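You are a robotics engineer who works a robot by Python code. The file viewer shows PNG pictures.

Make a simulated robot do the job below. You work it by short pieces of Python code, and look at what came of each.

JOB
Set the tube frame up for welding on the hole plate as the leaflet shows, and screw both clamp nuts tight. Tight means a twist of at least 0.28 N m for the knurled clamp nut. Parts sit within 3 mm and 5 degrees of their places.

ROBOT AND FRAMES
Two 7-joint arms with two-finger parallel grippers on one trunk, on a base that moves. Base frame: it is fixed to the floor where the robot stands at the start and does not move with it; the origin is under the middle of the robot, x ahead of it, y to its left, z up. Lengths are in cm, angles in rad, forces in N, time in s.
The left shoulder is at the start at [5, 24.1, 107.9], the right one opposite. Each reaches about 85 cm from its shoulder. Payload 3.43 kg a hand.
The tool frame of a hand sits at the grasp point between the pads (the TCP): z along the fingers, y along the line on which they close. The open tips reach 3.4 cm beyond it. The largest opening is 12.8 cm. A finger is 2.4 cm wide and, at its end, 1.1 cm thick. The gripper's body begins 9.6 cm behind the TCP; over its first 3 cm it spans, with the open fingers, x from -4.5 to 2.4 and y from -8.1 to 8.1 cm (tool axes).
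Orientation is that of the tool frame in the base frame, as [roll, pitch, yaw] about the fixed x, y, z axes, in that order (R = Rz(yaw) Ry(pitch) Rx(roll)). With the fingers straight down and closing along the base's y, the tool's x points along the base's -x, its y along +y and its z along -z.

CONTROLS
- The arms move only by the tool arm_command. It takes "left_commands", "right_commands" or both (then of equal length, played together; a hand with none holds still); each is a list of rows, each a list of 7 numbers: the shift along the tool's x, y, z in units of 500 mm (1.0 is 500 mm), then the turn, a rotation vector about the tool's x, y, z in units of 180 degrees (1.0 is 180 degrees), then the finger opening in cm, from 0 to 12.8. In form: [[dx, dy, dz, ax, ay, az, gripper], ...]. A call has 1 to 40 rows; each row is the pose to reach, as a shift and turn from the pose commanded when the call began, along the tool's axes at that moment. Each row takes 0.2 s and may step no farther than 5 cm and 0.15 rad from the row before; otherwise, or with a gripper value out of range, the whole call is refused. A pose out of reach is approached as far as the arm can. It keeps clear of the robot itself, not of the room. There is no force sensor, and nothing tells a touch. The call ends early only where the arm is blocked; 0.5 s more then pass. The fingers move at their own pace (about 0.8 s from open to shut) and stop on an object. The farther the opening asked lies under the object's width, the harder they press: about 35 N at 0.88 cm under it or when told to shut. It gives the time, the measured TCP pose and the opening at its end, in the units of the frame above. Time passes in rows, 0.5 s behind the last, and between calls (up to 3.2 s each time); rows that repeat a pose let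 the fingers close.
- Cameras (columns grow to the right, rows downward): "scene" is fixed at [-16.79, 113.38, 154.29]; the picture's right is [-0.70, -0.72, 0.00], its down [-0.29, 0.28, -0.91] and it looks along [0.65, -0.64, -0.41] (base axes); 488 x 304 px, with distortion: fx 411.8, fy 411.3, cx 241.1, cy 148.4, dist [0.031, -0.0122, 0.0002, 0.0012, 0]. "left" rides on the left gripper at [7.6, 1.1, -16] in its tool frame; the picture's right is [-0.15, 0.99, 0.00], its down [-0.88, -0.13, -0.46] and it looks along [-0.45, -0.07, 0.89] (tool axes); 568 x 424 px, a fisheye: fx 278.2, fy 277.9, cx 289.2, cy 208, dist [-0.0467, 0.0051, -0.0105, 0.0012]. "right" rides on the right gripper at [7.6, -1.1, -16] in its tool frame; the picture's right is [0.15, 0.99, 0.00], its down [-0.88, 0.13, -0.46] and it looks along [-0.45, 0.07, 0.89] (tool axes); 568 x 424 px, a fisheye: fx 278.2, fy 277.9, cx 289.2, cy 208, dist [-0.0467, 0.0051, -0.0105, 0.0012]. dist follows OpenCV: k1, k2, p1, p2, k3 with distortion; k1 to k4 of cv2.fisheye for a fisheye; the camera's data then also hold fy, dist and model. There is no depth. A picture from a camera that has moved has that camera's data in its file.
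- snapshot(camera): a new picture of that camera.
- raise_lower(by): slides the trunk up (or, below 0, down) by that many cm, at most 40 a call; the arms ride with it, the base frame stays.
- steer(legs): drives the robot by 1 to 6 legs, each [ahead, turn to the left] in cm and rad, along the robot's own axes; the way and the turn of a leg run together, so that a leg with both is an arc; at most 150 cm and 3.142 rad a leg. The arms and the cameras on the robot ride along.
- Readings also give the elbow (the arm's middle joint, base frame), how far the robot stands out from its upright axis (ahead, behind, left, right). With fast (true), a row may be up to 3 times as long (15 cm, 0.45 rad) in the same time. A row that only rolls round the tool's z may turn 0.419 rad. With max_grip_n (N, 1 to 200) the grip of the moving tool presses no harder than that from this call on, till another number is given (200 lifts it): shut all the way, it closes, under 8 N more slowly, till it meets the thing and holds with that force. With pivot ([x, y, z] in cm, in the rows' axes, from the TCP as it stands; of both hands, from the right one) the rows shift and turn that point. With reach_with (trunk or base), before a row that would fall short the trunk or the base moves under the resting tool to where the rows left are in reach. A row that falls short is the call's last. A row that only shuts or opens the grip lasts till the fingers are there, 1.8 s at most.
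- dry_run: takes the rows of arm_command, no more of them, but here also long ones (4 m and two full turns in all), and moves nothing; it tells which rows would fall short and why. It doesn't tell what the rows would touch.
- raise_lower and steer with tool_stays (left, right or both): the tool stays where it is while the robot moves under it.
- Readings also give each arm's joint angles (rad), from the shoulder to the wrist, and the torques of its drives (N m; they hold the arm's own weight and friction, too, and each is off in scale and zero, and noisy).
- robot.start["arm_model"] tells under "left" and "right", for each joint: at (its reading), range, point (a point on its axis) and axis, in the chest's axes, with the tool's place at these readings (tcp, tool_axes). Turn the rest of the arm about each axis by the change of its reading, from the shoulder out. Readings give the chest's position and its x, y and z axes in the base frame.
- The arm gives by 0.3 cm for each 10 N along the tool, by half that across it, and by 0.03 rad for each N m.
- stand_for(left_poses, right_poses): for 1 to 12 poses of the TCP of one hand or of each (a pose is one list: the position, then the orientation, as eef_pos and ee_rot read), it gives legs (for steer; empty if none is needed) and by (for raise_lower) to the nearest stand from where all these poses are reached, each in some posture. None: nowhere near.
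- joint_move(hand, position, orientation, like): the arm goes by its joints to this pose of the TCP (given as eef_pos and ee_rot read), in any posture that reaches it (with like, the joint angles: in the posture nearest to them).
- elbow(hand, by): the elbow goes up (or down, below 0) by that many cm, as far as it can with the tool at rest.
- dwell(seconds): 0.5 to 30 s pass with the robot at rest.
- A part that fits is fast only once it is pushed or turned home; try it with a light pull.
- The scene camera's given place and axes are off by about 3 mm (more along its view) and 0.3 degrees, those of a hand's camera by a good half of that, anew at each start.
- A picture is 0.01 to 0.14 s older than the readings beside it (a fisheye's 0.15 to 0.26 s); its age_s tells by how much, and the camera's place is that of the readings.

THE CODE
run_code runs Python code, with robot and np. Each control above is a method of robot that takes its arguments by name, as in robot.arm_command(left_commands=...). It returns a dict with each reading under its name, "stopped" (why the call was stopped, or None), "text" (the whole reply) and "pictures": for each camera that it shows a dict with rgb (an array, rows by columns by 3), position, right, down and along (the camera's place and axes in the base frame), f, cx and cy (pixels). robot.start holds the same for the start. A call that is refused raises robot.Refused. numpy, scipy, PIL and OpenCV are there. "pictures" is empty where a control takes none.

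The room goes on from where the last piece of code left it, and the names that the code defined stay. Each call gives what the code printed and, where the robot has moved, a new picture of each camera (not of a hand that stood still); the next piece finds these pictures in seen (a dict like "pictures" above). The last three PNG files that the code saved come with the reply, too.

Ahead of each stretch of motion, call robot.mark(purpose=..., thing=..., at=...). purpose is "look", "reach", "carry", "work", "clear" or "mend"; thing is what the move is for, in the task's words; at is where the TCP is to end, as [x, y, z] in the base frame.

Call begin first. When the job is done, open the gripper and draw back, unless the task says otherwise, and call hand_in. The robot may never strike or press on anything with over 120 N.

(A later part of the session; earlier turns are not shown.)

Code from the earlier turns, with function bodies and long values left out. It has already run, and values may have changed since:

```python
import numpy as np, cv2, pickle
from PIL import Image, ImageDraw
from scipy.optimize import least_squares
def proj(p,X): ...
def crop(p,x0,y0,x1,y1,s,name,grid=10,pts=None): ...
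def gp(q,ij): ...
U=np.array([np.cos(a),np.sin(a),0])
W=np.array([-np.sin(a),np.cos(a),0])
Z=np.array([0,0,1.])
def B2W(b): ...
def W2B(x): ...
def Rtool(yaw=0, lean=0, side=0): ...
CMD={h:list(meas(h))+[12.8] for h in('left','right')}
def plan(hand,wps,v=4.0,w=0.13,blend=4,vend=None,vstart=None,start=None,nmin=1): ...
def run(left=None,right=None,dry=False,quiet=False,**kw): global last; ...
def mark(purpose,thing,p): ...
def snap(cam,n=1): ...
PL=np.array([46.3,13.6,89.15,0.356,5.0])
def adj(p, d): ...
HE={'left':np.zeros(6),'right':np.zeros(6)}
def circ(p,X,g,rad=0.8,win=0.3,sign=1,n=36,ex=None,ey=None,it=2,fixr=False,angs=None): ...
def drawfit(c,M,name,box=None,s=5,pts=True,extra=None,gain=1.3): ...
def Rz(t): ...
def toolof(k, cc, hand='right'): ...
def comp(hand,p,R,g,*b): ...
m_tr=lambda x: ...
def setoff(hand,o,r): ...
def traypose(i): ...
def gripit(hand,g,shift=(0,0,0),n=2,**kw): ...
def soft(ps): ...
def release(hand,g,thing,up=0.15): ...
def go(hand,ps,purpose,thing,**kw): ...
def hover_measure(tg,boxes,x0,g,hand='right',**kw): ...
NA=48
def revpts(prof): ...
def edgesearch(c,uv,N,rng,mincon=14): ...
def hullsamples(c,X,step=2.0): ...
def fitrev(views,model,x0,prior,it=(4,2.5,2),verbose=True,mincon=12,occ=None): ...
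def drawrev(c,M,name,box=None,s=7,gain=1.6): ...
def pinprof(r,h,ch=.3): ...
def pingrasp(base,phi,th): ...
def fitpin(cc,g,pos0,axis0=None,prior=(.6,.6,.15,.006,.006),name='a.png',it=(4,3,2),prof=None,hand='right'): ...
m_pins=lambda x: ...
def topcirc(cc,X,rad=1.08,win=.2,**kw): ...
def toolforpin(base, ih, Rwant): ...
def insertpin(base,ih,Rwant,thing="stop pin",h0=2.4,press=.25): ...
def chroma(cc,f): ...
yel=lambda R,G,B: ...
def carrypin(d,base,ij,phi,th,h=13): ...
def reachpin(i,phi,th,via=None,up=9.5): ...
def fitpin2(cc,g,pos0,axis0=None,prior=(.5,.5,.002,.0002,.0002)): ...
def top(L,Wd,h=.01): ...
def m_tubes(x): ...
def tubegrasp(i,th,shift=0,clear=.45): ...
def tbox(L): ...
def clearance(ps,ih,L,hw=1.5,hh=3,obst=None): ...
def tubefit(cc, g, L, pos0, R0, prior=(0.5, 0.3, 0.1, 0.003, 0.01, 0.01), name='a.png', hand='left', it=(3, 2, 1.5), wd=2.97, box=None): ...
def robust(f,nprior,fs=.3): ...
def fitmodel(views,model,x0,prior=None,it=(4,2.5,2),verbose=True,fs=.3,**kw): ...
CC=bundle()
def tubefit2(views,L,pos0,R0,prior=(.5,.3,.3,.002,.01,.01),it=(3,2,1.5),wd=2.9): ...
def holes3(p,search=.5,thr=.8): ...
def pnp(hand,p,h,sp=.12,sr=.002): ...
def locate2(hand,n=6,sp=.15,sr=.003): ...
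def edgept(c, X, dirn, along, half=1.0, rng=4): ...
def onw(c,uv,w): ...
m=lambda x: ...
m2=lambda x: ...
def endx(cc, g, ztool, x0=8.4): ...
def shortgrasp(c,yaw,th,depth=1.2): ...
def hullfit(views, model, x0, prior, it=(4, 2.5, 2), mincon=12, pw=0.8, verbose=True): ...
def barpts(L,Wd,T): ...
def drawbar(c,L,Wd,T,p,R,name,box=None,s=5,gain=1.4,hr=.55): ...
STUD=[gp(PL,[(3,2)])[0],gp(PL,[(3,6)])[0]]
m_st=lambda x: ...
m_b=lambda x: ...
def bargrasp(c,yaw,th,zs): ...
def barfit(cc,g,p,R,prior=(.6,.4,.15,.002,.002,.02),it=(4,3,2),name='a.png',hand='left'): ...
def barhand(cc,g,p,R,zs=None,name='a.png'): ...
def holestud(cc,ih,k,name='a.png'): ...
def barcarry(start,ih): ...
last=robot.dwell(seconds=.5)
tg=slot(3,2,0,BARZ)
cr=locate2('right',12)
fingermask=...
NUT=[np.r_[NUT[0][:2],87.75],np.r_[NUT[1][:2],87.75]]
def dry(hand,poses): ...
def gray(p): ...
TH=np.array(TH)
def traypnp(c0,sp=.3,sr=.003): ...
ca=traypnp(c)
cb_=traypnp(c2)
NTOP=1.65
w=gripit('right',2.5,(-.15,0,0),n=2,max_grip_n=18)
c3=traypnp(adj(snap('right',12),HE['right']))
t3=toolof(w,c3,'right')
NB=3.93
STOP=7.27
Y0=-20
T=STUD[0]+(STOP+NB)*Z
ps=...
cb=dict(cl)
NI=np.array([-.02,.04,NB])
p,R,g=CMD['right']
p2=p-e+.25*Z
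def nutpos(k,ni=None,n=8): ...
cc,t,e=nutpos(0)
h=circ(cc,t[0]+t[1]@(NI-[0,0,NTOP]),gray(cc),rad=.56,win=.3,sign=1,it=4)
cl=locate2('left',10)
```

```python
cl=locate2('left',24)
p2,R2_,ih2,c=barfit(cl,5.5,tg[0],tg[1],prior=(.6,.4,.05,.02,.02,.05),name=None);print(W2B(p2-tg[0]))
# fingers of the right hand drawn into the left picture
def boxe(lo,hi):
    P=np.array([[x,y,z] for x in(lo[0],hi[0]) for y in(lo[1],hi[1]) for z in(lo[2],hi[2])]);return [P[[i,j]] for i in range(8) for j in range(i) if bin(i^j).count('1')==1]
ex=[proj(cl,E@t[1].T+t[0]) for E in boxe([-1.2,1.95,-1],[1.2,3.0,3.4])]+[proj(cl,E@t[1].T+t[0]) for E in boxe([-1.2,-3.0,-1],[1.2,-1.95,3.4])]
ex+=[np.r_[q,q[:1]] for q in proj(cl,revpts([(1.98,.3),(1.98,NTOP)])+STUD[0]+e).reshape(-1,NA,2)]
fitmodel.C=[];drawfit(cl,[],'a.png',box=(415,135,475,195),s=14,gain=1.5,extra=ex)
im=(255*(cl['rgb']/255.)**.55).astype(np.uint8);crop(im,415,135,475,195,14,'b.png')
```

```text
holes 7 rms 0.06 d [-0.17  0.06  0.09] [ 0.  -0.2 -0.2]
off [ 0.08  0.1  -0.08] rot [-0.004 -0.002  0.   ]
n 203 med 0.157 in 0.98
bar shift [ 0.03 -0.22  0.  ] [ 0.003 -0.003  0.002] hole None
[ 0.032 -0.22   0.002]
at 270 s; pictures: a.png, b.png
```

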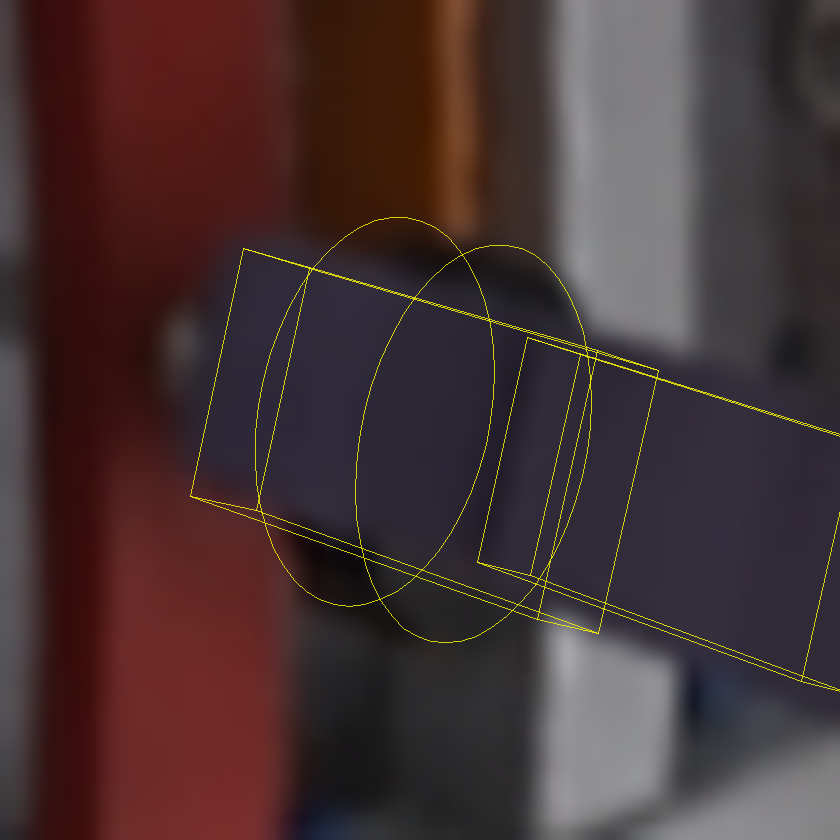

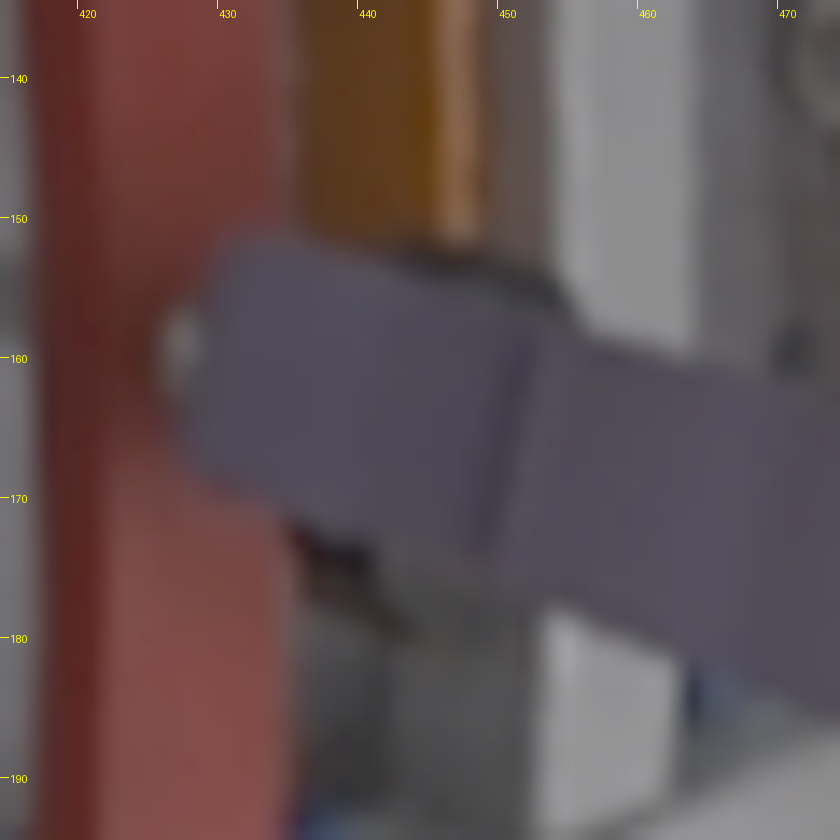

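```python
V=[]
for nm,c_ in [('cr',cr),('ca',ca),('cb',cb_),('c3',c3)]: V.append((nm,c_))
for i in (21,22,23,24,27,28):
    c0=CC[i];g_=gray(c0);o=[]
    for X in TH:
        d=X-c0['position']
        if d@c0['along']<3: continue
        uv=proj(c0,X)[0]
        if not(15<uv[0]<553 and 12<uv[1]<410) or np.hypot(uv[0]-289,uv[1]-208)>262: continue
        h=circ(c0,X,g_,rad=.81,win=.4,sign=1,it=4)
        if h and h[3]>.6 and abs(h[1]-.81)<.07 and np.linalg.norm(h[0]-X)<.6: o.append((X,proj(c0,h[0])[0],W2B(h[0]-X).round(2)))
    print(i,len(o),[tuple(z[2][:2]) for z in o][:8])
    if len(o)>=3:
        Xs=np.array([z[0] for z in o]);uv=np.array([z[1] for z in o])
        f=lambda d:np.r_[(proj(adj(c0,d),Xs)-uv).ravel()/.15,d/np.array([.15]*3+[.003]*3)]
        s=least_squares(robust(f,6,2),np.zeros(6),x_scale=[1]*3+[.02]*3);V.append((i,adj(c0,s.x)))
_fm=fingermask;fingermask=lambda c,q,tl,hd:np.zeros(len(q),bool)
try:
    N1=B2W([48,-74.05,87.75])
    x=hullfit([(c_,None,'right') for _,c_ in V],lambda x:[revpts([(x[3],x[2]),(x[3],x[4])])+N1+np.r_[x[:2],0]],[0,0,.2,2,1.6],[1,1,1,.5,1],it=(3,2,1.5,1.5),mincon=8)
finally: fingermask=_fm
print(W2B(N1+np.r_[x[:2],0]).round(2),'z0,r,z1',x[2:].round(3),fitmodel.sd.round(3));xN=x
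tiles=[]
for nm,c_ in V:
    P=N1+np.r_[x[:2],0];u,v=proj(c_,P+Z)[0].astype(int)
    drawrev(c_,[([(x[3],x[2]),(x[3],x[4]),(.56,x[4])],P,np.eye(3))],'t.png',box=(u-25,v-25,u+25,v+25),s=7,gain=2.2);tiles.append(Image.open('t.png').copy())
S=Image.new('RGB',(350*4,350*((len(tiles)+3)//4)))
for i,t_ in enumerate(tiles): S.paste(t_,(350*(i%4),350*(i//4)))
S.save('a.png');import os;os.remove('t.png')
```

```text
21 10 [(np.float64(-0.03), np.float64(0.09)), (np.float64(0.01), np.float64(0.09)), (np.float64(0.02), np.float64(0.12)), (np.float64(0.02), np.float64(0.08)), (np.float64(0.04), np.float64(0.12)), (np.float64(0.08), np.float64(0.09)), (np.float64(0.11), np.float64(0.14)), (np.float64(0.07), np.float64(0.16))]
22 8 [(np.float64(-0.02), np.float64(0.06)), (np.float64(-0.01), np.float64(0.05)), (np.float64(-0.01), np.float64(0.05)), (np.float64(0.01), np.float64(0.07)), (np.float64(0.02), np.float64(0.06)), (np.float64(0.03), np.float64(0.09)), (np.float64(0.02), np.float64(0.06)), (np.float64(0.03), np.float64(0.1))]
23 7 [(np.float64(-0.01), np.float64(-0.07)), (np.float64(0.01), np.float64(-0.12)), (np.float64(-0.01), np.float64(-0.06)), (np.float64(-0.02), np.float64(-0.11)), (np.float64(-0.04), np.float64(-0.15)), (np.float64(-0.07), np.float64(-0.09)), (np.float64(-0.08), np.float64(-0.13))]
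24 7 [(np.float64(-0.01), np.float64(-0.09)), (np.float64(0.01), np.float64(-0.12)), (np.float64(-0.02), np.float64(-0.08)), (np.float64(-0.02), np.float64(-0.11)), (np.float64(-0.04), np.float64(-0.13)), (np.float64(-0.06), np.float64(-0.11)), (np.float64(-0.07), np.float64(-0.12))]
27 9 [(np.float64(-0.01), np.float64(0.03)), (np.float64(0.0), np.float64(0.01)), (np.float64(-0.01), np.float64(0.0)), (np.float64(-0.01), np.float64(0.03)), (np.float64(-0.01), np.float64(0.0)), (np.float64(-0.03), np.float64(-0.02)), (np.float64(-0.04), np.float64(-0.05)), (np.float64(-0.03), np.float64(0.01))]
28 10 [(np.float64(0.02), np.float64(0.02)), (np.float64(0.07), np.float64(0.03)), (np.float64(0.06), np.float64(0.06)), (np.float64(0.04), np.float64(0.01)), (np.float64(0.06), np.float64(0.03)), (np.float64(0.07), np.float64(0.04)), (np.float64(0.06), np.float64(0.07)), (np.float64(0.03), np.float64(-0.0))]
n 655 med 0.197 in 0.91
[ 48.29 -73.88  87.75] z0,r,z1 [0.569 2.011 1.84 ] [0.004 0.006 0.01  0.003 0.009]
at 270 s; pictures: a.png
```

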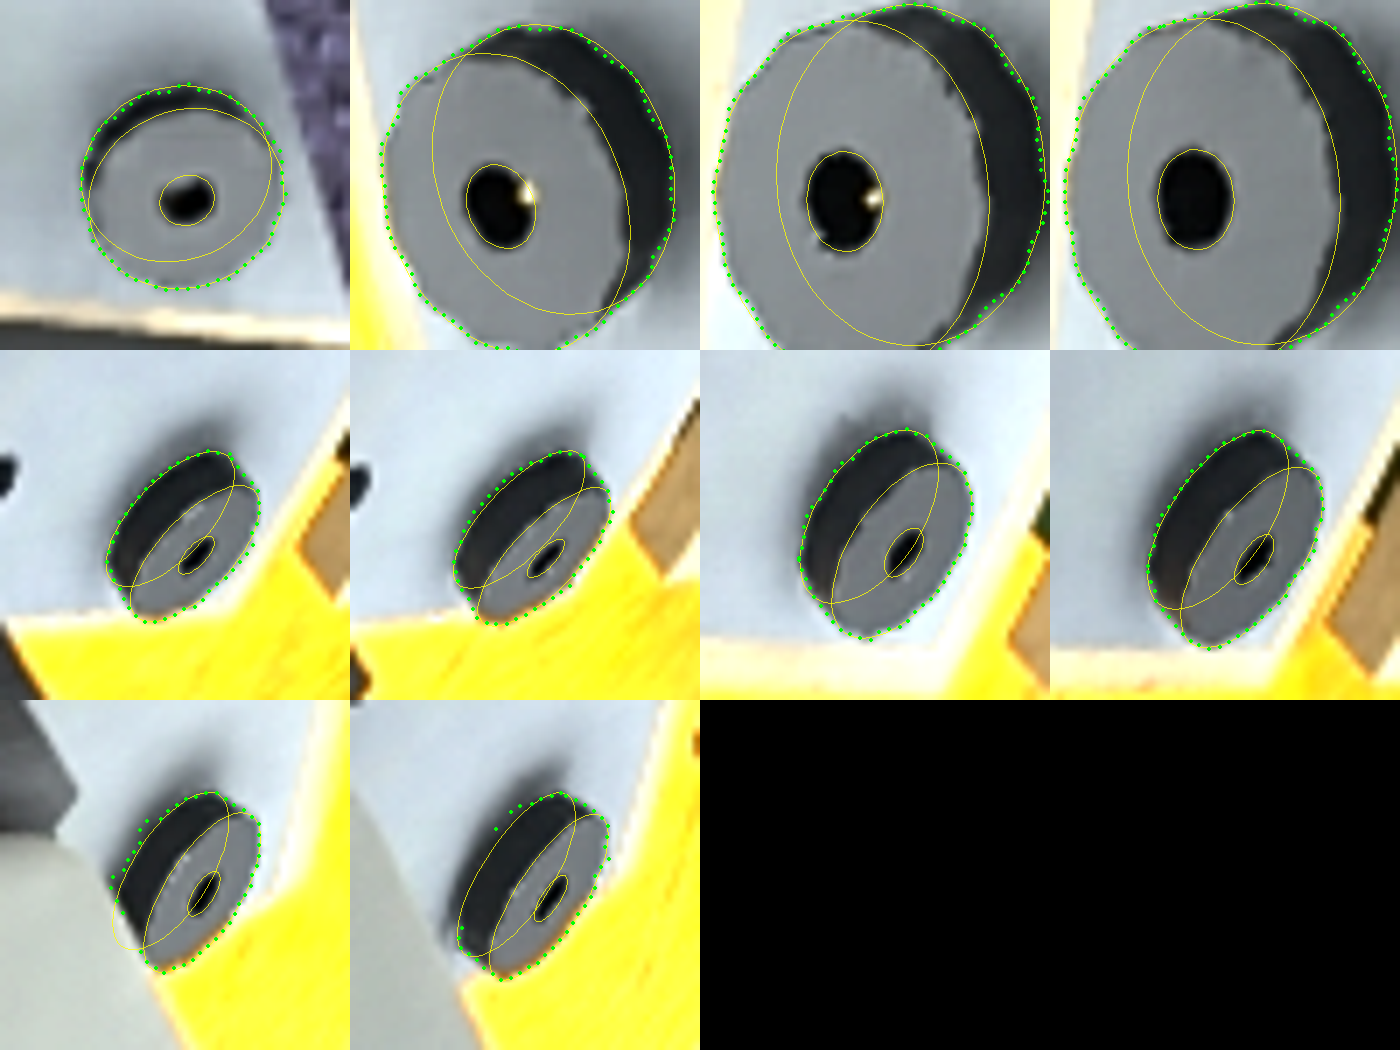

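```python
NTOP=1.84;NUT[1]=B2W([48.29,-73.88,87.75]);NI=np.array([.07,.03,NB])
p,R,g=CMD['right'];p1=p+.06*U-.05*W
mark("carry","knurled clamp nut",p1-.7*Z)
r=run(right=[(p1-.1*Z,R,g),(p1-.4*Z,R,g),(p1-.65*Z,R,g),(p1-.7*Z,R,g)])
cc,t,e=nutpos(0)
drawrev(cc,[([(2,.57),(2,NTOP),(.56,NTOP)],STUD[0]+e,np.eye(3))],'b.png',box=(250,145,330,225),s=11,gain=2.5)
```

```text
left B [ 68.02  11.02 106.06] err [0.02 0.02 0.06] rot err [-0.005 -0.003 -0.001] grip 5.52 q [1.963, 1.648, -1.651, 2.152, -1.206, 1.559, 0.789] tau [5.52, -3.63, 5.78, -0.67, 0.12, -0.28, 0.07]
right B [ 63.26 -13.75 100.01] err [-0.11 -0.05  0.03] rot err [ 0.    -0.003 -0.001] grip 3.87 q [1.789, -0.059, -1.665, 1.599, -1.354, 1.461, -1.4] tau [12.34, 1.39, 6.62, -0.92, -0.06, -0.03, 0.1]
t 270.7 stopped None chest [30.32, -4.29, 119.93]
holes 16 rms 0.07 d [ 0.1  -0.02 -0.13] [0.5 0.6 1.9]
off [-0.21  0.02  0.14] rot [ 0.001  0.001 -0.001]
nut underside rel stud [ 0.01 -0.01  7.03] tilt [-0.004  0.    -1.   ]
at 271 s; pictures: scene, right, b.png
```

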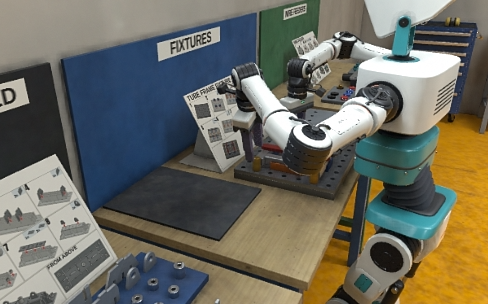

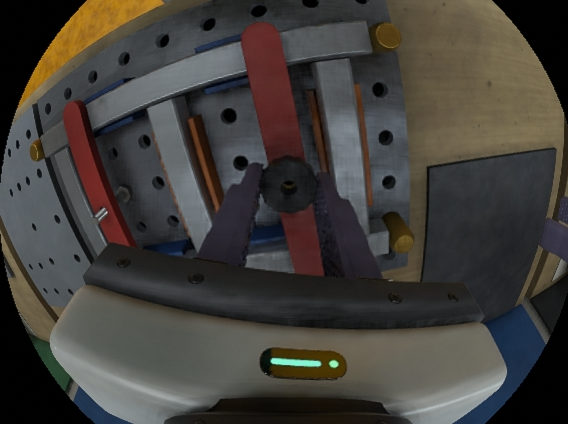

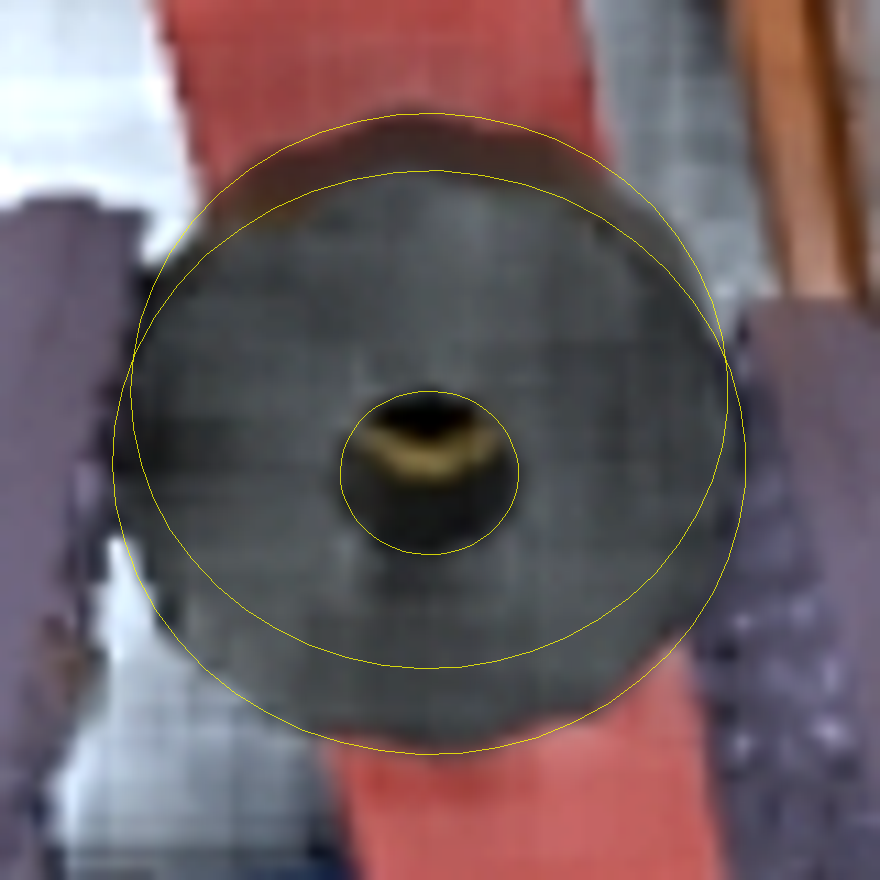

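```python
p,R,g=CMD['right']
r=run(right=[(p-.25*Z,R,g),(p-.45*Z,R,g),(p-.5*Z,R,g)])
cc,t,e=nutpos(0)
drawrev(cc,[([(2,.57),(2,NTOP),(.56,NTOP)],STUD[0]+e,np.eye(3))],'b.png',box=(250,145,330,225),s=11,gain=2.5)
```

```text
left B [ 68.02  11.02 106.06] err [0.02 0.02 0.06] rot err [-0.005 -0.003 -0.001] grip 5.52 q [1.963, 1.648, -1.651, 2.152, -1.206, 1.559, 0.789] tau [5.58, -3.49, 5.79, -0.62, 0.13, -0.25, 0.05]
right B [ 63.22 -13.81  99.34] err [-0.15 -0.11 -0.14] rot err [ 0.    -0.003 -0.001] grip 3.87 q [1.78, -0.061, -1.672, 1.6, -1.361, 1.452, -1.398] tau [12.42, 1.09, 6.81, -0.83, -0.04, -0.04, 0.06]
t 271.6 stopped None chest [30.32, -4.29, 119.93]
holes 15 rms 0.06 d [-0.1   0.02 -0.05] [ 0.4 -2.1  0.1]
off [-0.21  0.02  0.08] rot [ 0.002  0.002 -0.001]
nut underside rel stud [ 0.01 -0.01  6.47] tilt [-0.005  0.001 -1.   ]
at 272 s; pictures: scene, right, b.png
```

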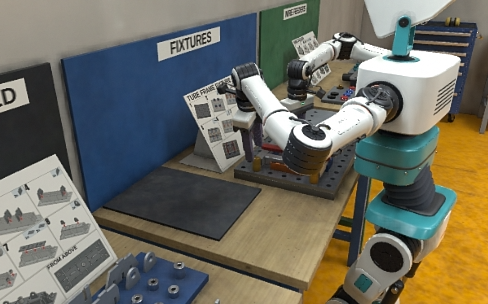

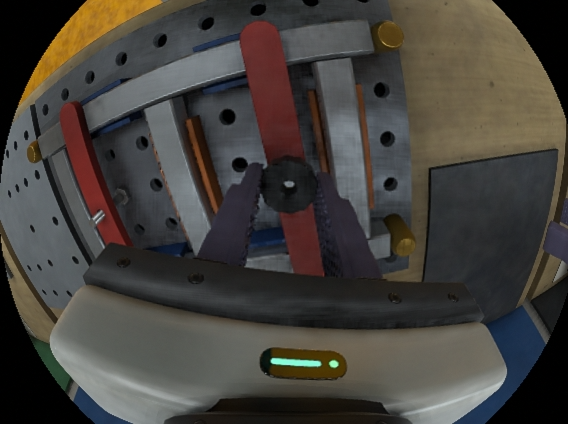

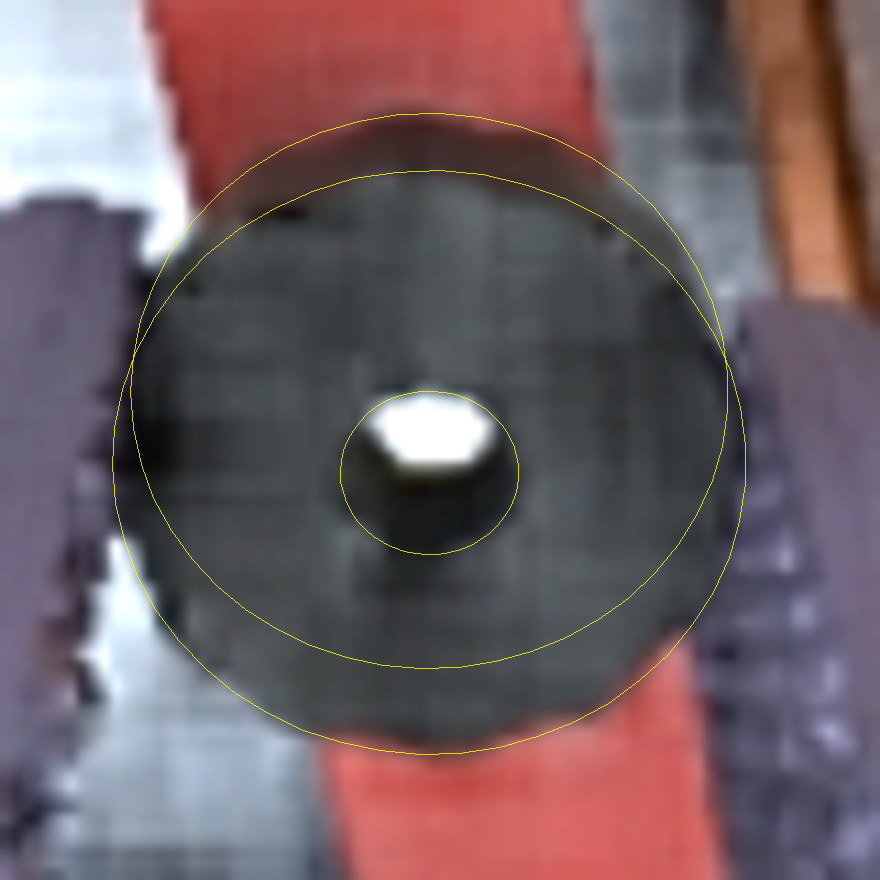

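```python
p,R,g=CMD['right']
r=run(right=[(p-.3*Z,R,g),(p-.55*Z,R,g),(p-.6*Z,R,g)])
cc,t,e=nutpos(0)
drawrev(cc,[([(2,.57),(2,NTOP),(.56,NTOP)],STUD[0]+e,np.eye(3))],'b.png',box=(250,145,330,225),s=11,gain=2.5)
```

```text
left B [ 68.03  11.03 106.06] err [0.03 0.03 0.06] rot err [-0.005 -0.003 -0.001] grip 5.52 q [1.963, 1.648, -1.651, 2.152, -1.206, 1.559, 0.789] tau [5.48, -3.66, 5.79, -0.5, 0.12, -0.26, 0.07]
right B [ 63.3  -13.61  98.78] err [-0.07  0.09 -0.1 ] rot err [ 0.002 -0.003 -0.001] grip 3.87 q [1.772, -0.063, -1.681, 1.6, -1.372, 1.442, -1.396] tau [12.37, 1.18, 6.76, -1.44, 0.04, 0.16, 0.06]
t 272.4 stopped None chest [30.31, -4.29, 119.94]
holes 15 rms 0.08 d [-0.07 -0.1   0.01] [2.4 1.1 0.2]
off [-0.2   0.04  0.02] rot [ 0.003  0.002 -0.001]
nut underside rel stud [0.01 0.02 5.81] tilt [-0.005  0.002 -1.   ]
at 272 s; pictures: scene, right, b.png
```

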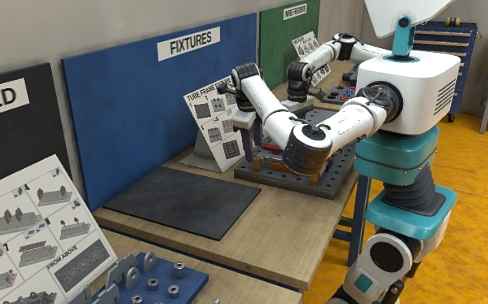

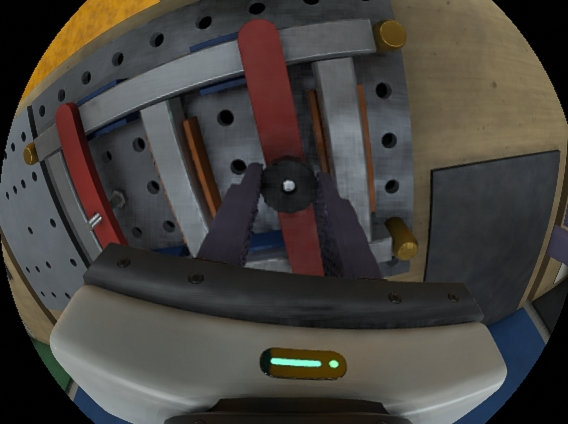

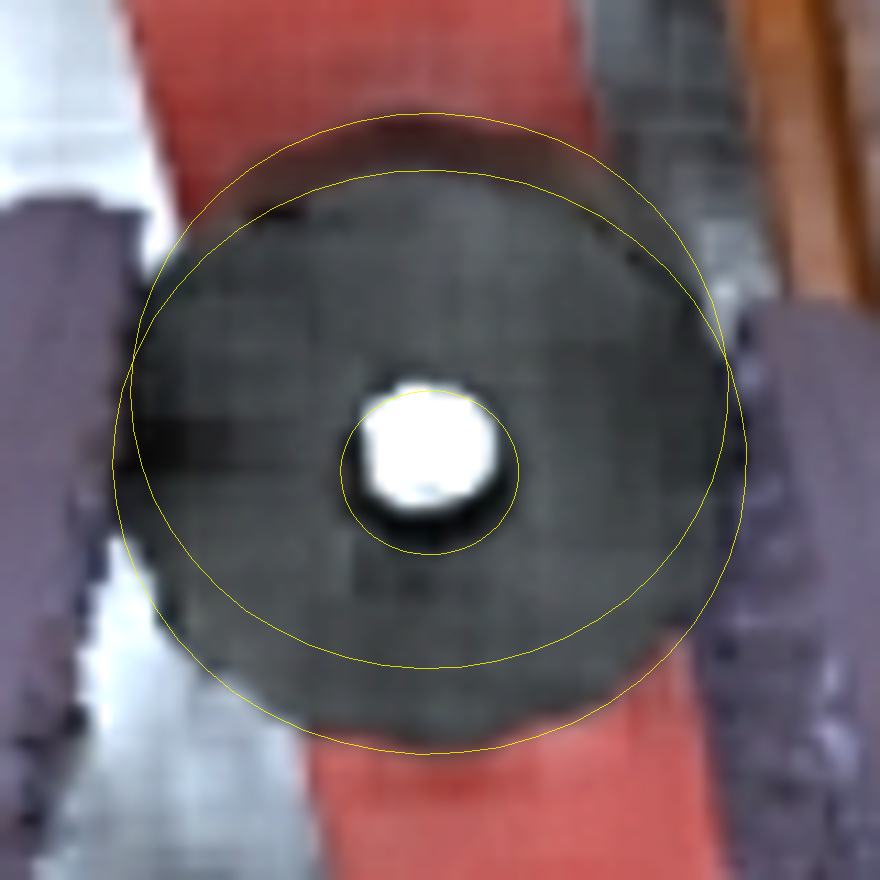

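```python
p,R,g=CMD['right']
r=run(right=[(p-.3*Z,R,g),(p-.5*Z,R,g),(p-.55*Z,R,g)])
cc,t,e=nutpos(0)
drawrev(cc,[([(2,.57),(2,NTOP),(.56,NTOP)],STUD[0]+e,np.eye(3)),([(.41,STOP)],STUD[0],np.eye(3))],'b.png',box=(250,145,330,225),s=11,gain=1.5)
```

```text
left B [ 67.96  11.   106.08] err [-0.04  0.    0.08] rot err [-0.004 -0.005 -0.001] grip 5.52 q [1.962, 1.648, -1.651, 2.152, -1.208, 1.559, 0.789] tau [5.08, -3.23, 5.7, -0.63, 0.12, -0.25, 0.06]
right B [ 63.3  -13.61  98.77] err [-0.07  0.09  0.44] rot err [ 0.001 -0.005 -0.001] grip 3.87 q [1.77, -0.063, -1.681, 1.599, -1.374, 1.443, -1.398] tau [8.25, -0.09, 2.45, -0.34, -0.28, -0.48, 0.09]
t 273.1 stopped None chest [30.27, -4.31, 120.02]
holes 16 rms 0.09 d [-0.06 -0.13  0.01] [ 1.6  0.9 -0. ]
off [-0.21  0.05  0.56] rot [ 0.003  0.001 -0.001]
nut underside rel stud [0.02 0.03 5.79] tilt [-0.004  0.002 -1.   ]
at 273 s; pictures: scene, b.png
```

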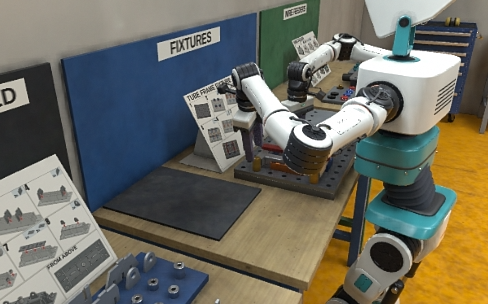

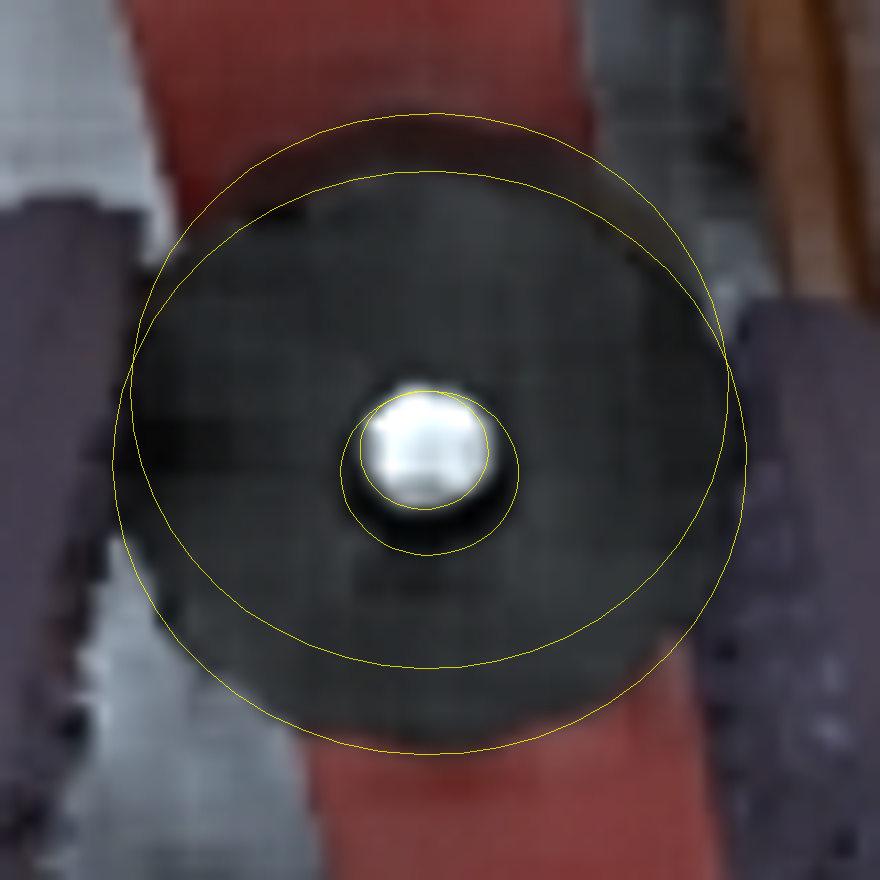

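```python
def rollrows(axis,ang,dz,n,g,start=None,ease=True):
    # turn the commanded pose about the vertical through axis; ang>0 is clockwise from above
    p,R,_=start or CMD['right'];out=[]
    fs=np.linspace(0,1,n+1)[1:]
    for f in fs:
        Q=Rz(-ang*f);q=np.r_[axis[:2],p[2]];out.append((q+Q@(p-q)+dz*f*Z,Q@R,g))
    return out
def nutstate(k,n=8,pic='b.png'):
    cc=locate2('right',n);t=toolof(0,cc,'right');g_=gray(cc)
    tl=(t[0],t[1],last['right_gripper_width'])
    z0=nutstate.z
    x=hullfit([(cc,tl,'right')],lambda x:[revpts([(2.01,.57),(2.01,NTOP)])+STUD[k]+[0,0,x[0]]],[z0],[2],it=(3,2,1.5),mincon=6,verbose=False)
    h=circ(cc,STUD[k]+(x[0]+NTOP)*Z,g_,rad=1.97,win=.2,sign=1,it=1) if False else None
    X=STUD[k]+x[0]*Z;nutstate.z=x[0]
    print('nut underside z',round(x[0],3),'sd',fitmodel.sd.round(3),'in tool',(t[1].T@(X-t[0])).round(2),'tool z',round(t[0][2]-STUD[k][2],2),'tilt',W2B(t[1][:,2]).round(4)[:2],'tau7',last['right_joint torques'][6])
    if pic: drawrev(cc,[([(2,.57),(2,NTOP),(.56,NTOP)],X,np.eye(3)),([(.41,STOP)],STUD[k],np.eye(3))],pic,box=(245,140,335,230),s=9,gain=1.8)
    return cc,t,X
nutstate.z=5.8
_=nutstate(0,pic=None)
AX=STUD[0]+B2W([0,-.02,0])
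p,R,g=CMD['right'];print('axis in tool',R.T@(np.r_[AX[:2],p[2]]-p))
ps=rollrows(AX,np.radians(240),-.13,15,g,start=(p+.2*Z,R,g))
mark("work","knurled clamp nut",ps[-1][0])
try: r=run(right=ps)
except robot.Refused as ex: print('refused',ex)
else: _=nutstate(0)
```

```text
holes 15 rms 0.08 d [-0.07 -0.13  0.01] [ 1.6  1.  -0.1]
off [-0.21  0.05  0.56] rot [ 0.003  0.001 -0.001]
nut underside z 5.802 sd [0.012] in tool [ 0.08 -0.01  3.92] tool z 9.72 tilt [-0.004  0.002] tau7 0.09
axis in tool [ 0.296 -0.044  0.001]
refused row 1 steps farther than a row can; nothing moved
at 273 s; pictures: scene
```

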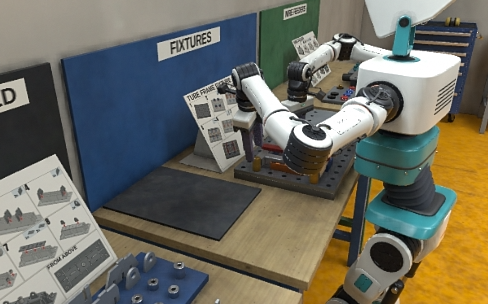

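```python
p,R,g=CMD['right']
first=rollrows(AX,.14,.2,1,g)
ps=first+rollrows(AX,np.radians(240)-.14,-.13,15,g,start=first[-1])
try: r=run(right=ps)
except robot.Refused as ex:
    print('refused',ex)
    ps=first+rollrows(AX,np.radians(240)-.14,-.13,28,g,start=first[-1]);r=run(right=ps)
_=nutstate(0)
```

```text
left B [ 67.99  11.02 106.09] err [-0.01  0.02  0.09] rot err [-0.003 -0.002 -0.001] grip 5.52 q [1.963, 1.646, -1.649, 2.15, -1.206, 1.562, 0.791] tau [5.5, -3.65, 5.78, -0.62, 0.12, -0.28, 0.07]
right B [ 62.92 -13.32  98.61] err [-0.06  0.04  0.21] rot err [-0.007 -0.001  0.002] grip 3.82 q [2.152, -0.192, -2.033, 1.599, -0.934, 1.075, 2.632] tau [9.82, 2.73, 3.65, -2.32, 0.25, -0.54, 0.11]
t 276.7 stopped None chest [30.31, -4.22, 119.86]
holes 3 rms 2.08 d [-0.24  0.06 -0.39] [ 0.8 -0.7 -3.1]
off [ 0.44 -0.15  0.66] rot [-0.008 -0.006  0.004]
nut underside z 5.525 sd [0.025] in tool [-0.    0.38  4.37] tool z 9.9 tilt [ 0.008 -0.01 ] tau7 0.11
at 277 s; pictures: scene, right, b.png
```

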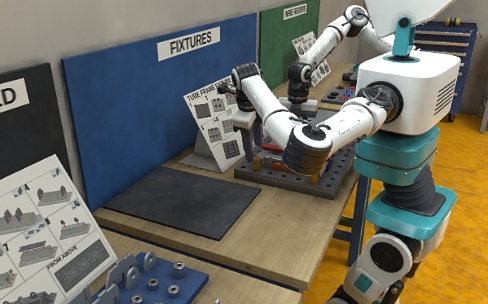

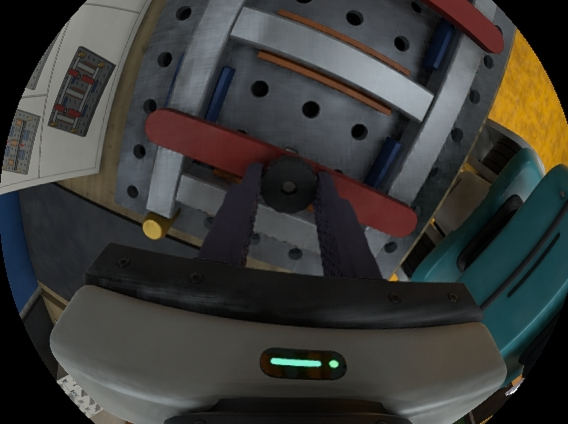

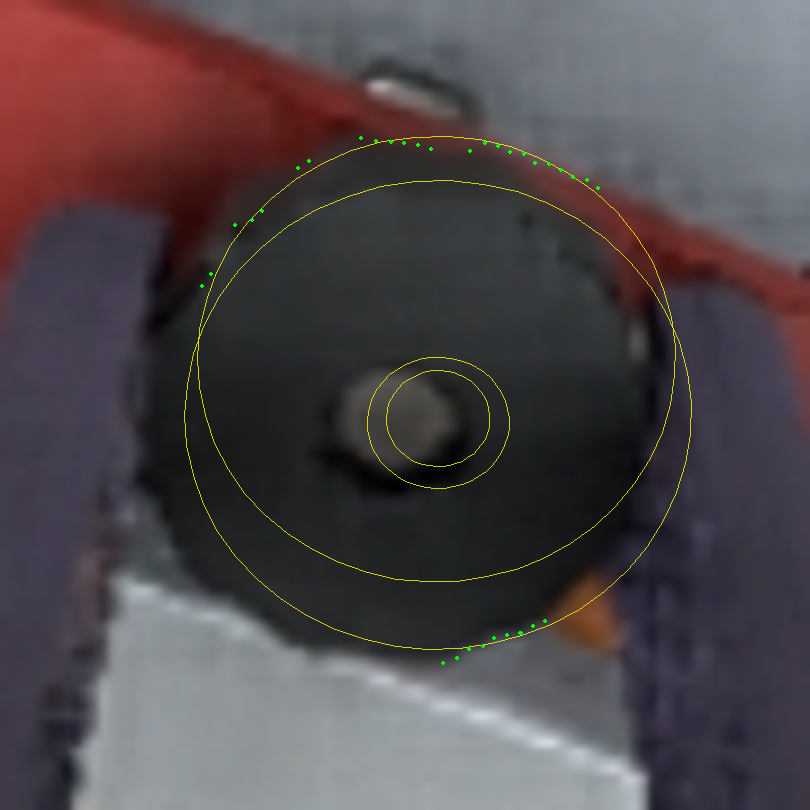

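```python
def spun(c0,ang,axis):
    Q=Rz(ang);c_=dict(c0);q=np.r_[axis[:2],c0['position'][2]];c_['position']=q+Q@(c0['position']-q)
    for k_ in('right','down','along'): c_[k_]=Q@c0[k_]
    return c_
def locate3(k,n=8,angs=(0,.02,.04,.06,.09,.12,-.02,-.04,-.07)):
    p=snap('right',n);c0=adj(p,HE['right']);best=None
    for an in angs:
        c_=spun(c0,an,STUD[k]);h=holes3(c_,search=.5,thr=.7)
        if best is None or len(h)>len(best[1]): best=(c_,h,an)
        if len(h)>=13: break
    c0,h,an=best
    for it in range(2):
        f=lambda d:np.r_[(proj(spun(adj(c0,d[:6]),d[6],STUD[k]),gp(PL,list(h)))-np.array(list(h.values()))).ravel()/.15,d/np.array([.15]*3+[.003]*3+[.1])]
        s=least_squares(robust(f,7,2),np.zeros(7),x_scale=[1]*3+[.02]*4);cc=spun(adj(c0,s.x[:6]),s.x[6],STUD[k])
        if it==0: h=holes3(cc,search=.3,thr=.7)
    print('holes',len(h),'rms',(f(s.x)[:-7].std()*.15).round(2),'lag',round(an+s.x[6],3));return cc
def nutstate(k,n=10,pic='b.png',z0=None):
    cc=locate3(k,n);t=toolof(0,cc,'right');tl=(t[0],t[1],last['right_gripper_width'])
    z0=z0 or t[0][2]-STUD[k][2]-NB
    x=hullfit([(cc,tl,'right')],lambda x:[revpts([(2.01,.57),(2.01,NTOP)])+STUD[k]+[x[1],x[2],x[0]]],[z0,0,0],[2,.03,.03],it=(3,2,1.5),mincon=6,verbose=False)
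    X=STUD[k]+[x[1],x[2],x[0]]
    print('nut underside z',round(x[0],3),'xy',W2B(X-STUD[k])[:2].round(2),'in tool',(t[1].T@(X-t[0])).round(2),'tool z',round(t[0][2]-STUD[k][2],2),'cmd z',round(CMD['right'][0][2]-STUD[k][2],2),'tilt',W2B(t[1][:,2]).round(4)[:2],'tau7',last['right_joint torques'][6])
    if pic: drawrev(cc,[([(2,.57),(2,NTOP),(.56,NTOP)],X,np.eye(3)),([(.41,STOP)],STUD[k],np.eye(3))],pic,box=(245,140,335,230),s=9,gain=1.8)
    return cc,t,X
cc,t,X=nutstate(0)
cl=locate2('left',12);im=(255*(cl['rgb']/255.)**.6).astype(np.uint8);crop(im,405,130,475,190,13,'a.png')
```

```text
holes 13 rms 0.06 lag 0.071
nut underside z 5.655 xy [-0.  0.] in tool [0.08 0.02 3.91] tool z 9.57 cmd z 9.24 tilt [ 0.008 -0.004] tau7 0.11
holes 7 rms 0.04 d [-0.15  0.04  0.05] [-0.3 -2.  -0. ]
off [ 0.04  0.08 -0.06] rot [-0.004 -0.003  0.   ]
at 277 s; pictures: b.png, a.png
```

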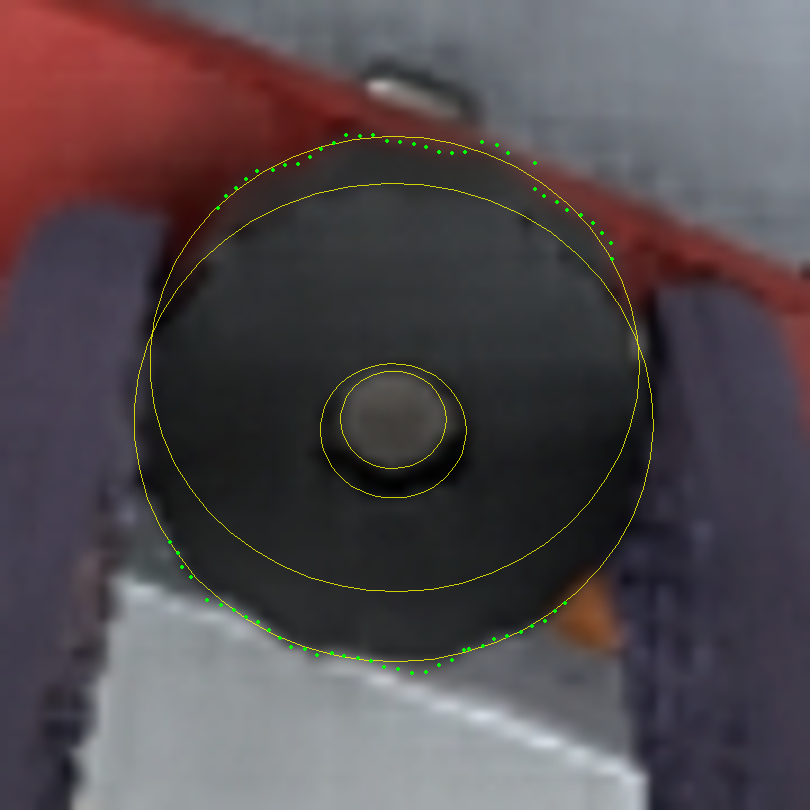

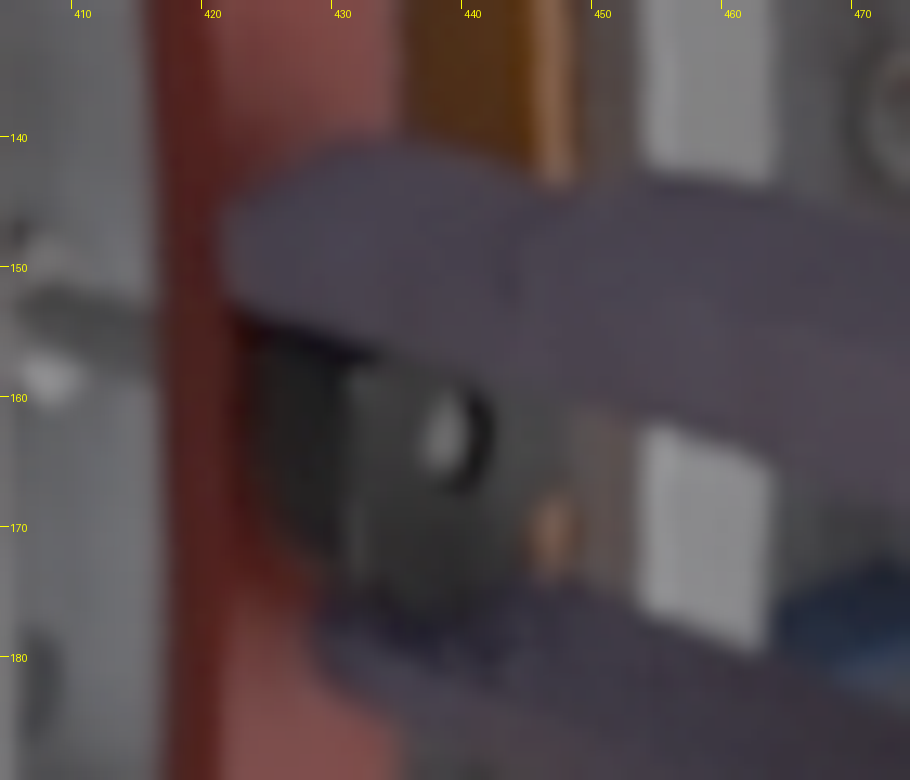

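```python
def toolat(k,yaw,z,g): return (np.r_[AXS[k][:2],STUD[k][2]+z],Rtool(yaw),g)
AXS=[STUD[0]+B2W([0,-.02,0]),STUD[1]+B2W([0,-.02,0])]
def sweep(k,y0,y1,z0,z1,g,step=23.5,start=None):
    # roll between two yaws with an eased start and end
    D=abs(y1-y0);n=int(np.ceil(D/step+.9));wt=np.ones(n);wt[0]=.6;wt[-1]=.5
    if n<3: wt[:]=1
    f=np.cumsum(wt)/wt.sum()
    out=[toolat(k,y0+(y1-y0)*x,z0+(z1-z0)*x,g) for x in f]
    if start is not None:
        d=start[0]-toolat(k,y0,z0,g)[0];out=[(p+d*max(0,1-(i+1)/5),R,g) for i,(p,R,g) in enumerate(out)]
    return out
p,R,g=CMD['right'];zc=5.655+3.95
p1=p.copy();p1[2]=STUD[0][2]+zc
R1_=Rtool(-260)
rows=[(p1,R1_,g),(p1,R1_,5.1)]+sweep(0,-260,-20,zc,zc,5.1,start=(p1,R1_,5.1))
mark("work","knurled clamp nut",rows[-1][0])
r=run(right=rows)
cc,t,X=nutstate(0,z0=5.65)
```

```text
left B [ 68.01  11.03 106.06] err [0.01 0.03 0.06] rot err [-0.003 -0.002 -0.001] grip 5.52 q [1.962, 1.648, -1.651, 2.152, -1.208, 1.559, 0.789] tau [5.49, -3.54, 5.87, -0.75, 0.12, -0.26, 0.07]
right B [ 63.04 -13.72  98.76] err [-0.04 -0.08 -0.  ] rot err [ 0.005 -0.004  0.003] grip 5.12 q [1.766, -0.059, -1.679, 1.616, -1.382, 1.44, -1.388] tau [12.25, 1.77, 6.88, -1.11, -0.03, 0.06, 0.06]
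t 280.1 stopped None chest [30.28, -4.38, 120.04]
holes 14 rms 0.1 lag -0.11
nut underside z 5.648 xy [0.01 0.02] in tool [-0.15  0.06  3.92] tool z 9.57 cmd z 9.61 tilt [-0.     0.004] tau7 0.06
at 280 s; pictures: scene, right, b.png
```

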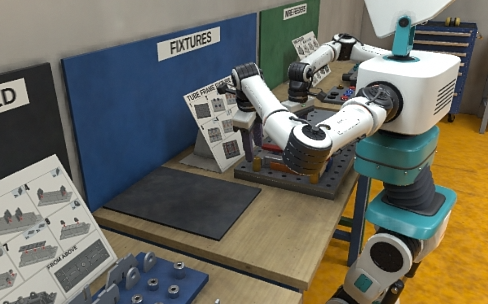

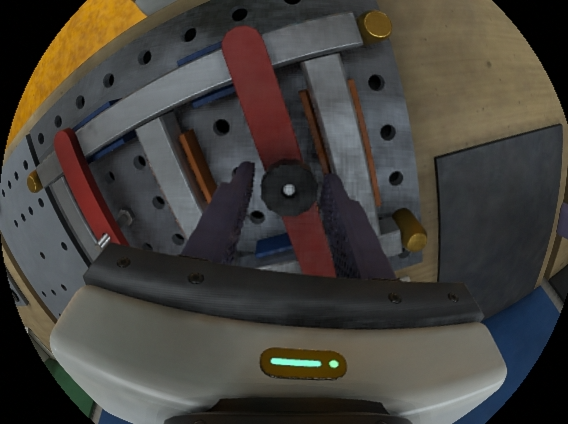

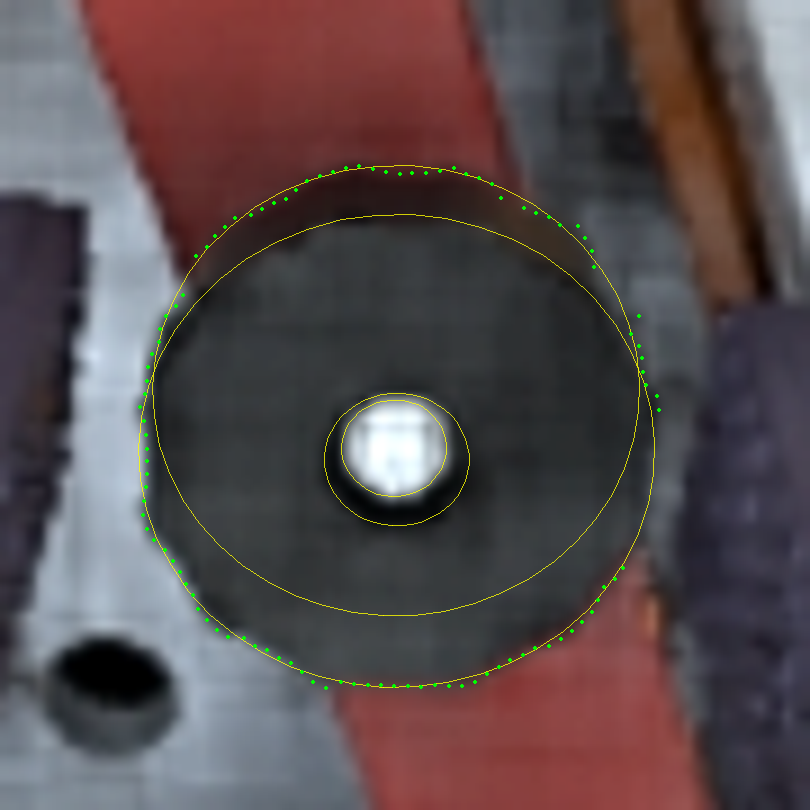

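```python
def cycle(k,z0,dz,ya=-20,yb=-260,back=True):
    rows=[toolat(k,ya,z0,2.5)]+sweep(k,ya,yb,z0,z0-dz,2.5)
    if back: rows+=[toolat(k,yb,z0-dz,2.5),toolat(k,yb,z0-dz,5.1)]+sweep(k,yb,ya,z0-dz,z0-dz,5.1)
    mark("work","knurled clamp nut",rows[-1][0]);return run(right=rows)
r=cycle(0,9.605,.14)
cc,t,X=nutstate(0,z0=5.5)
```

```text
left B [ 68.02  11.04 106.05] err [0.02 0.04 0.05] rot err [-0.003 -0.002 -0.001] grip 5.52 q [1.96, 1.649, -1.653, 2.154, -1.21, 1.555, 0.787] tau [5.61, -3.23, 5.99, -0.73, 0.09, -0.24, 0.06]
right B [ 63.06 -13.8   98.61] err [-0.02 -0.16 -0.01] rot err [ 0.001 -0.001  0.006] grip 5.1 q [1.759, -0.061, -1.681, 1.614, -1.388, 1.442, -1.391] tau [12.34, 1.34, 6.82, -0.8, 0.0, 0.07, 0.1]
t 286.8 stopped None chest [30.34, -4.36, 120.02]
holes 15 rms 0.09 lag -0.022
nut underside z 5.606 xy [0.01 0.01] in tool [-0.16  0.12  3.85] tool z 9.45 cmd z 9.47 tilt [-0.002  0.001] tau7 0.1
at 287 s; pictures: scene, b.png
```

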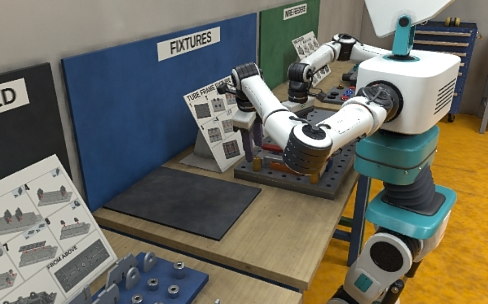

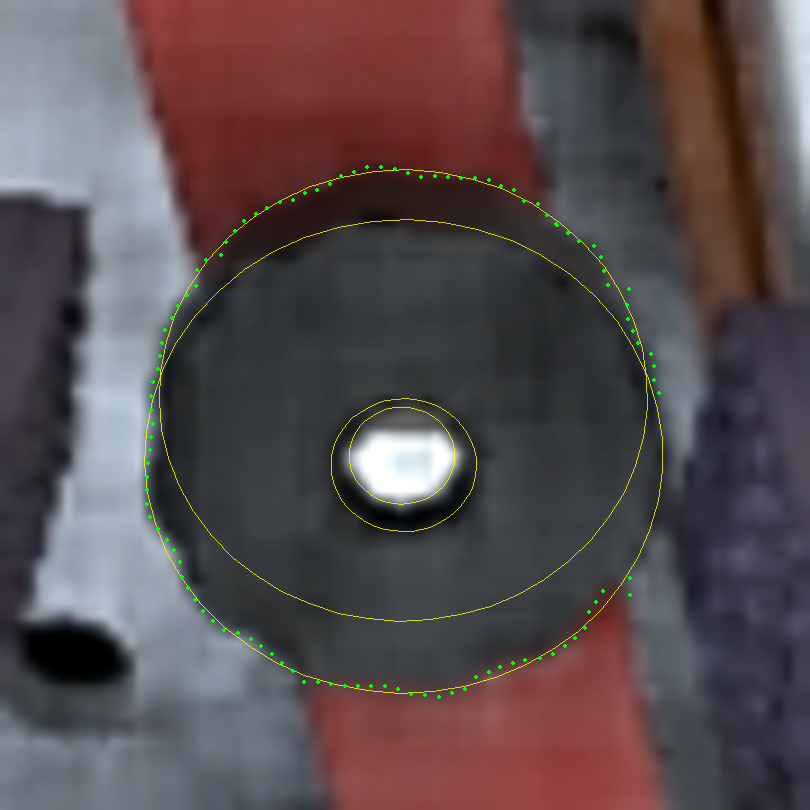

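```python
clA=cl
r=cycle(0,9.52,.10,back=False)
cc,t,X=nutstate(0,z0=5.5)
cl=locate2('left',12)
S=Image.new('RGB',(1300,780))
for i,c_ in enumerate((clA,cl)):
    im=(255*(c_['rgb']/255.)**.6).astype(np.uint8);crop(im,410,130,460,190,13,'a.png',pts=proj(c_,np.array([STUD[0]+STOP*Z,STUD[0]+5.13*Z])));S.paste(Image.open('a.png'),(650*i,0))
S.save('a.png')
```

```text
left B [ 68.04  11.04 106.04] err [0.04 0.04 0.04] rot err [-0.003 -0.002 -0.001] grip 5.52 q [1.963, 1.648, -1.651, 2.152, -1.206, 1.56, 0.789] tau [5.54, -3.52, 5.9, -0.69, 0.12, -0.25, 0.07]
right B [ 63.11 -13.58  98.5 ] err [ 0.03  0.06 -0.08] rot err [ 0.    -0.001 -0.005] grip 3.66 q [2.136, -0.173, -2.025, 1.611, -0.956, 1.077, 2.646] tau [11.79, 3.46, 4.2, -1.85, 0.43, 0.5, 0.14]
t 290.6 stopped None chest [30.29, -4.13, 119.97]
holes 12 rms 0.07 lag 0.108
nut underside z 5.491 xy [0.   0.01] in tool [-0.17  0.01  3.95] tool z 9.44 cmd z 9.42 tilt [0.004 0.001] tau7 0.14
holes 7 rms 0.05 d [-0.14  0.15  0.09] [-1.  -0.4 -1.1]
off [ 0.09  0.12 -0.1 ] rot [-0.004 -0.001  0.   ]
at 291 s; pictures: scene, right, b.png, a.png
```

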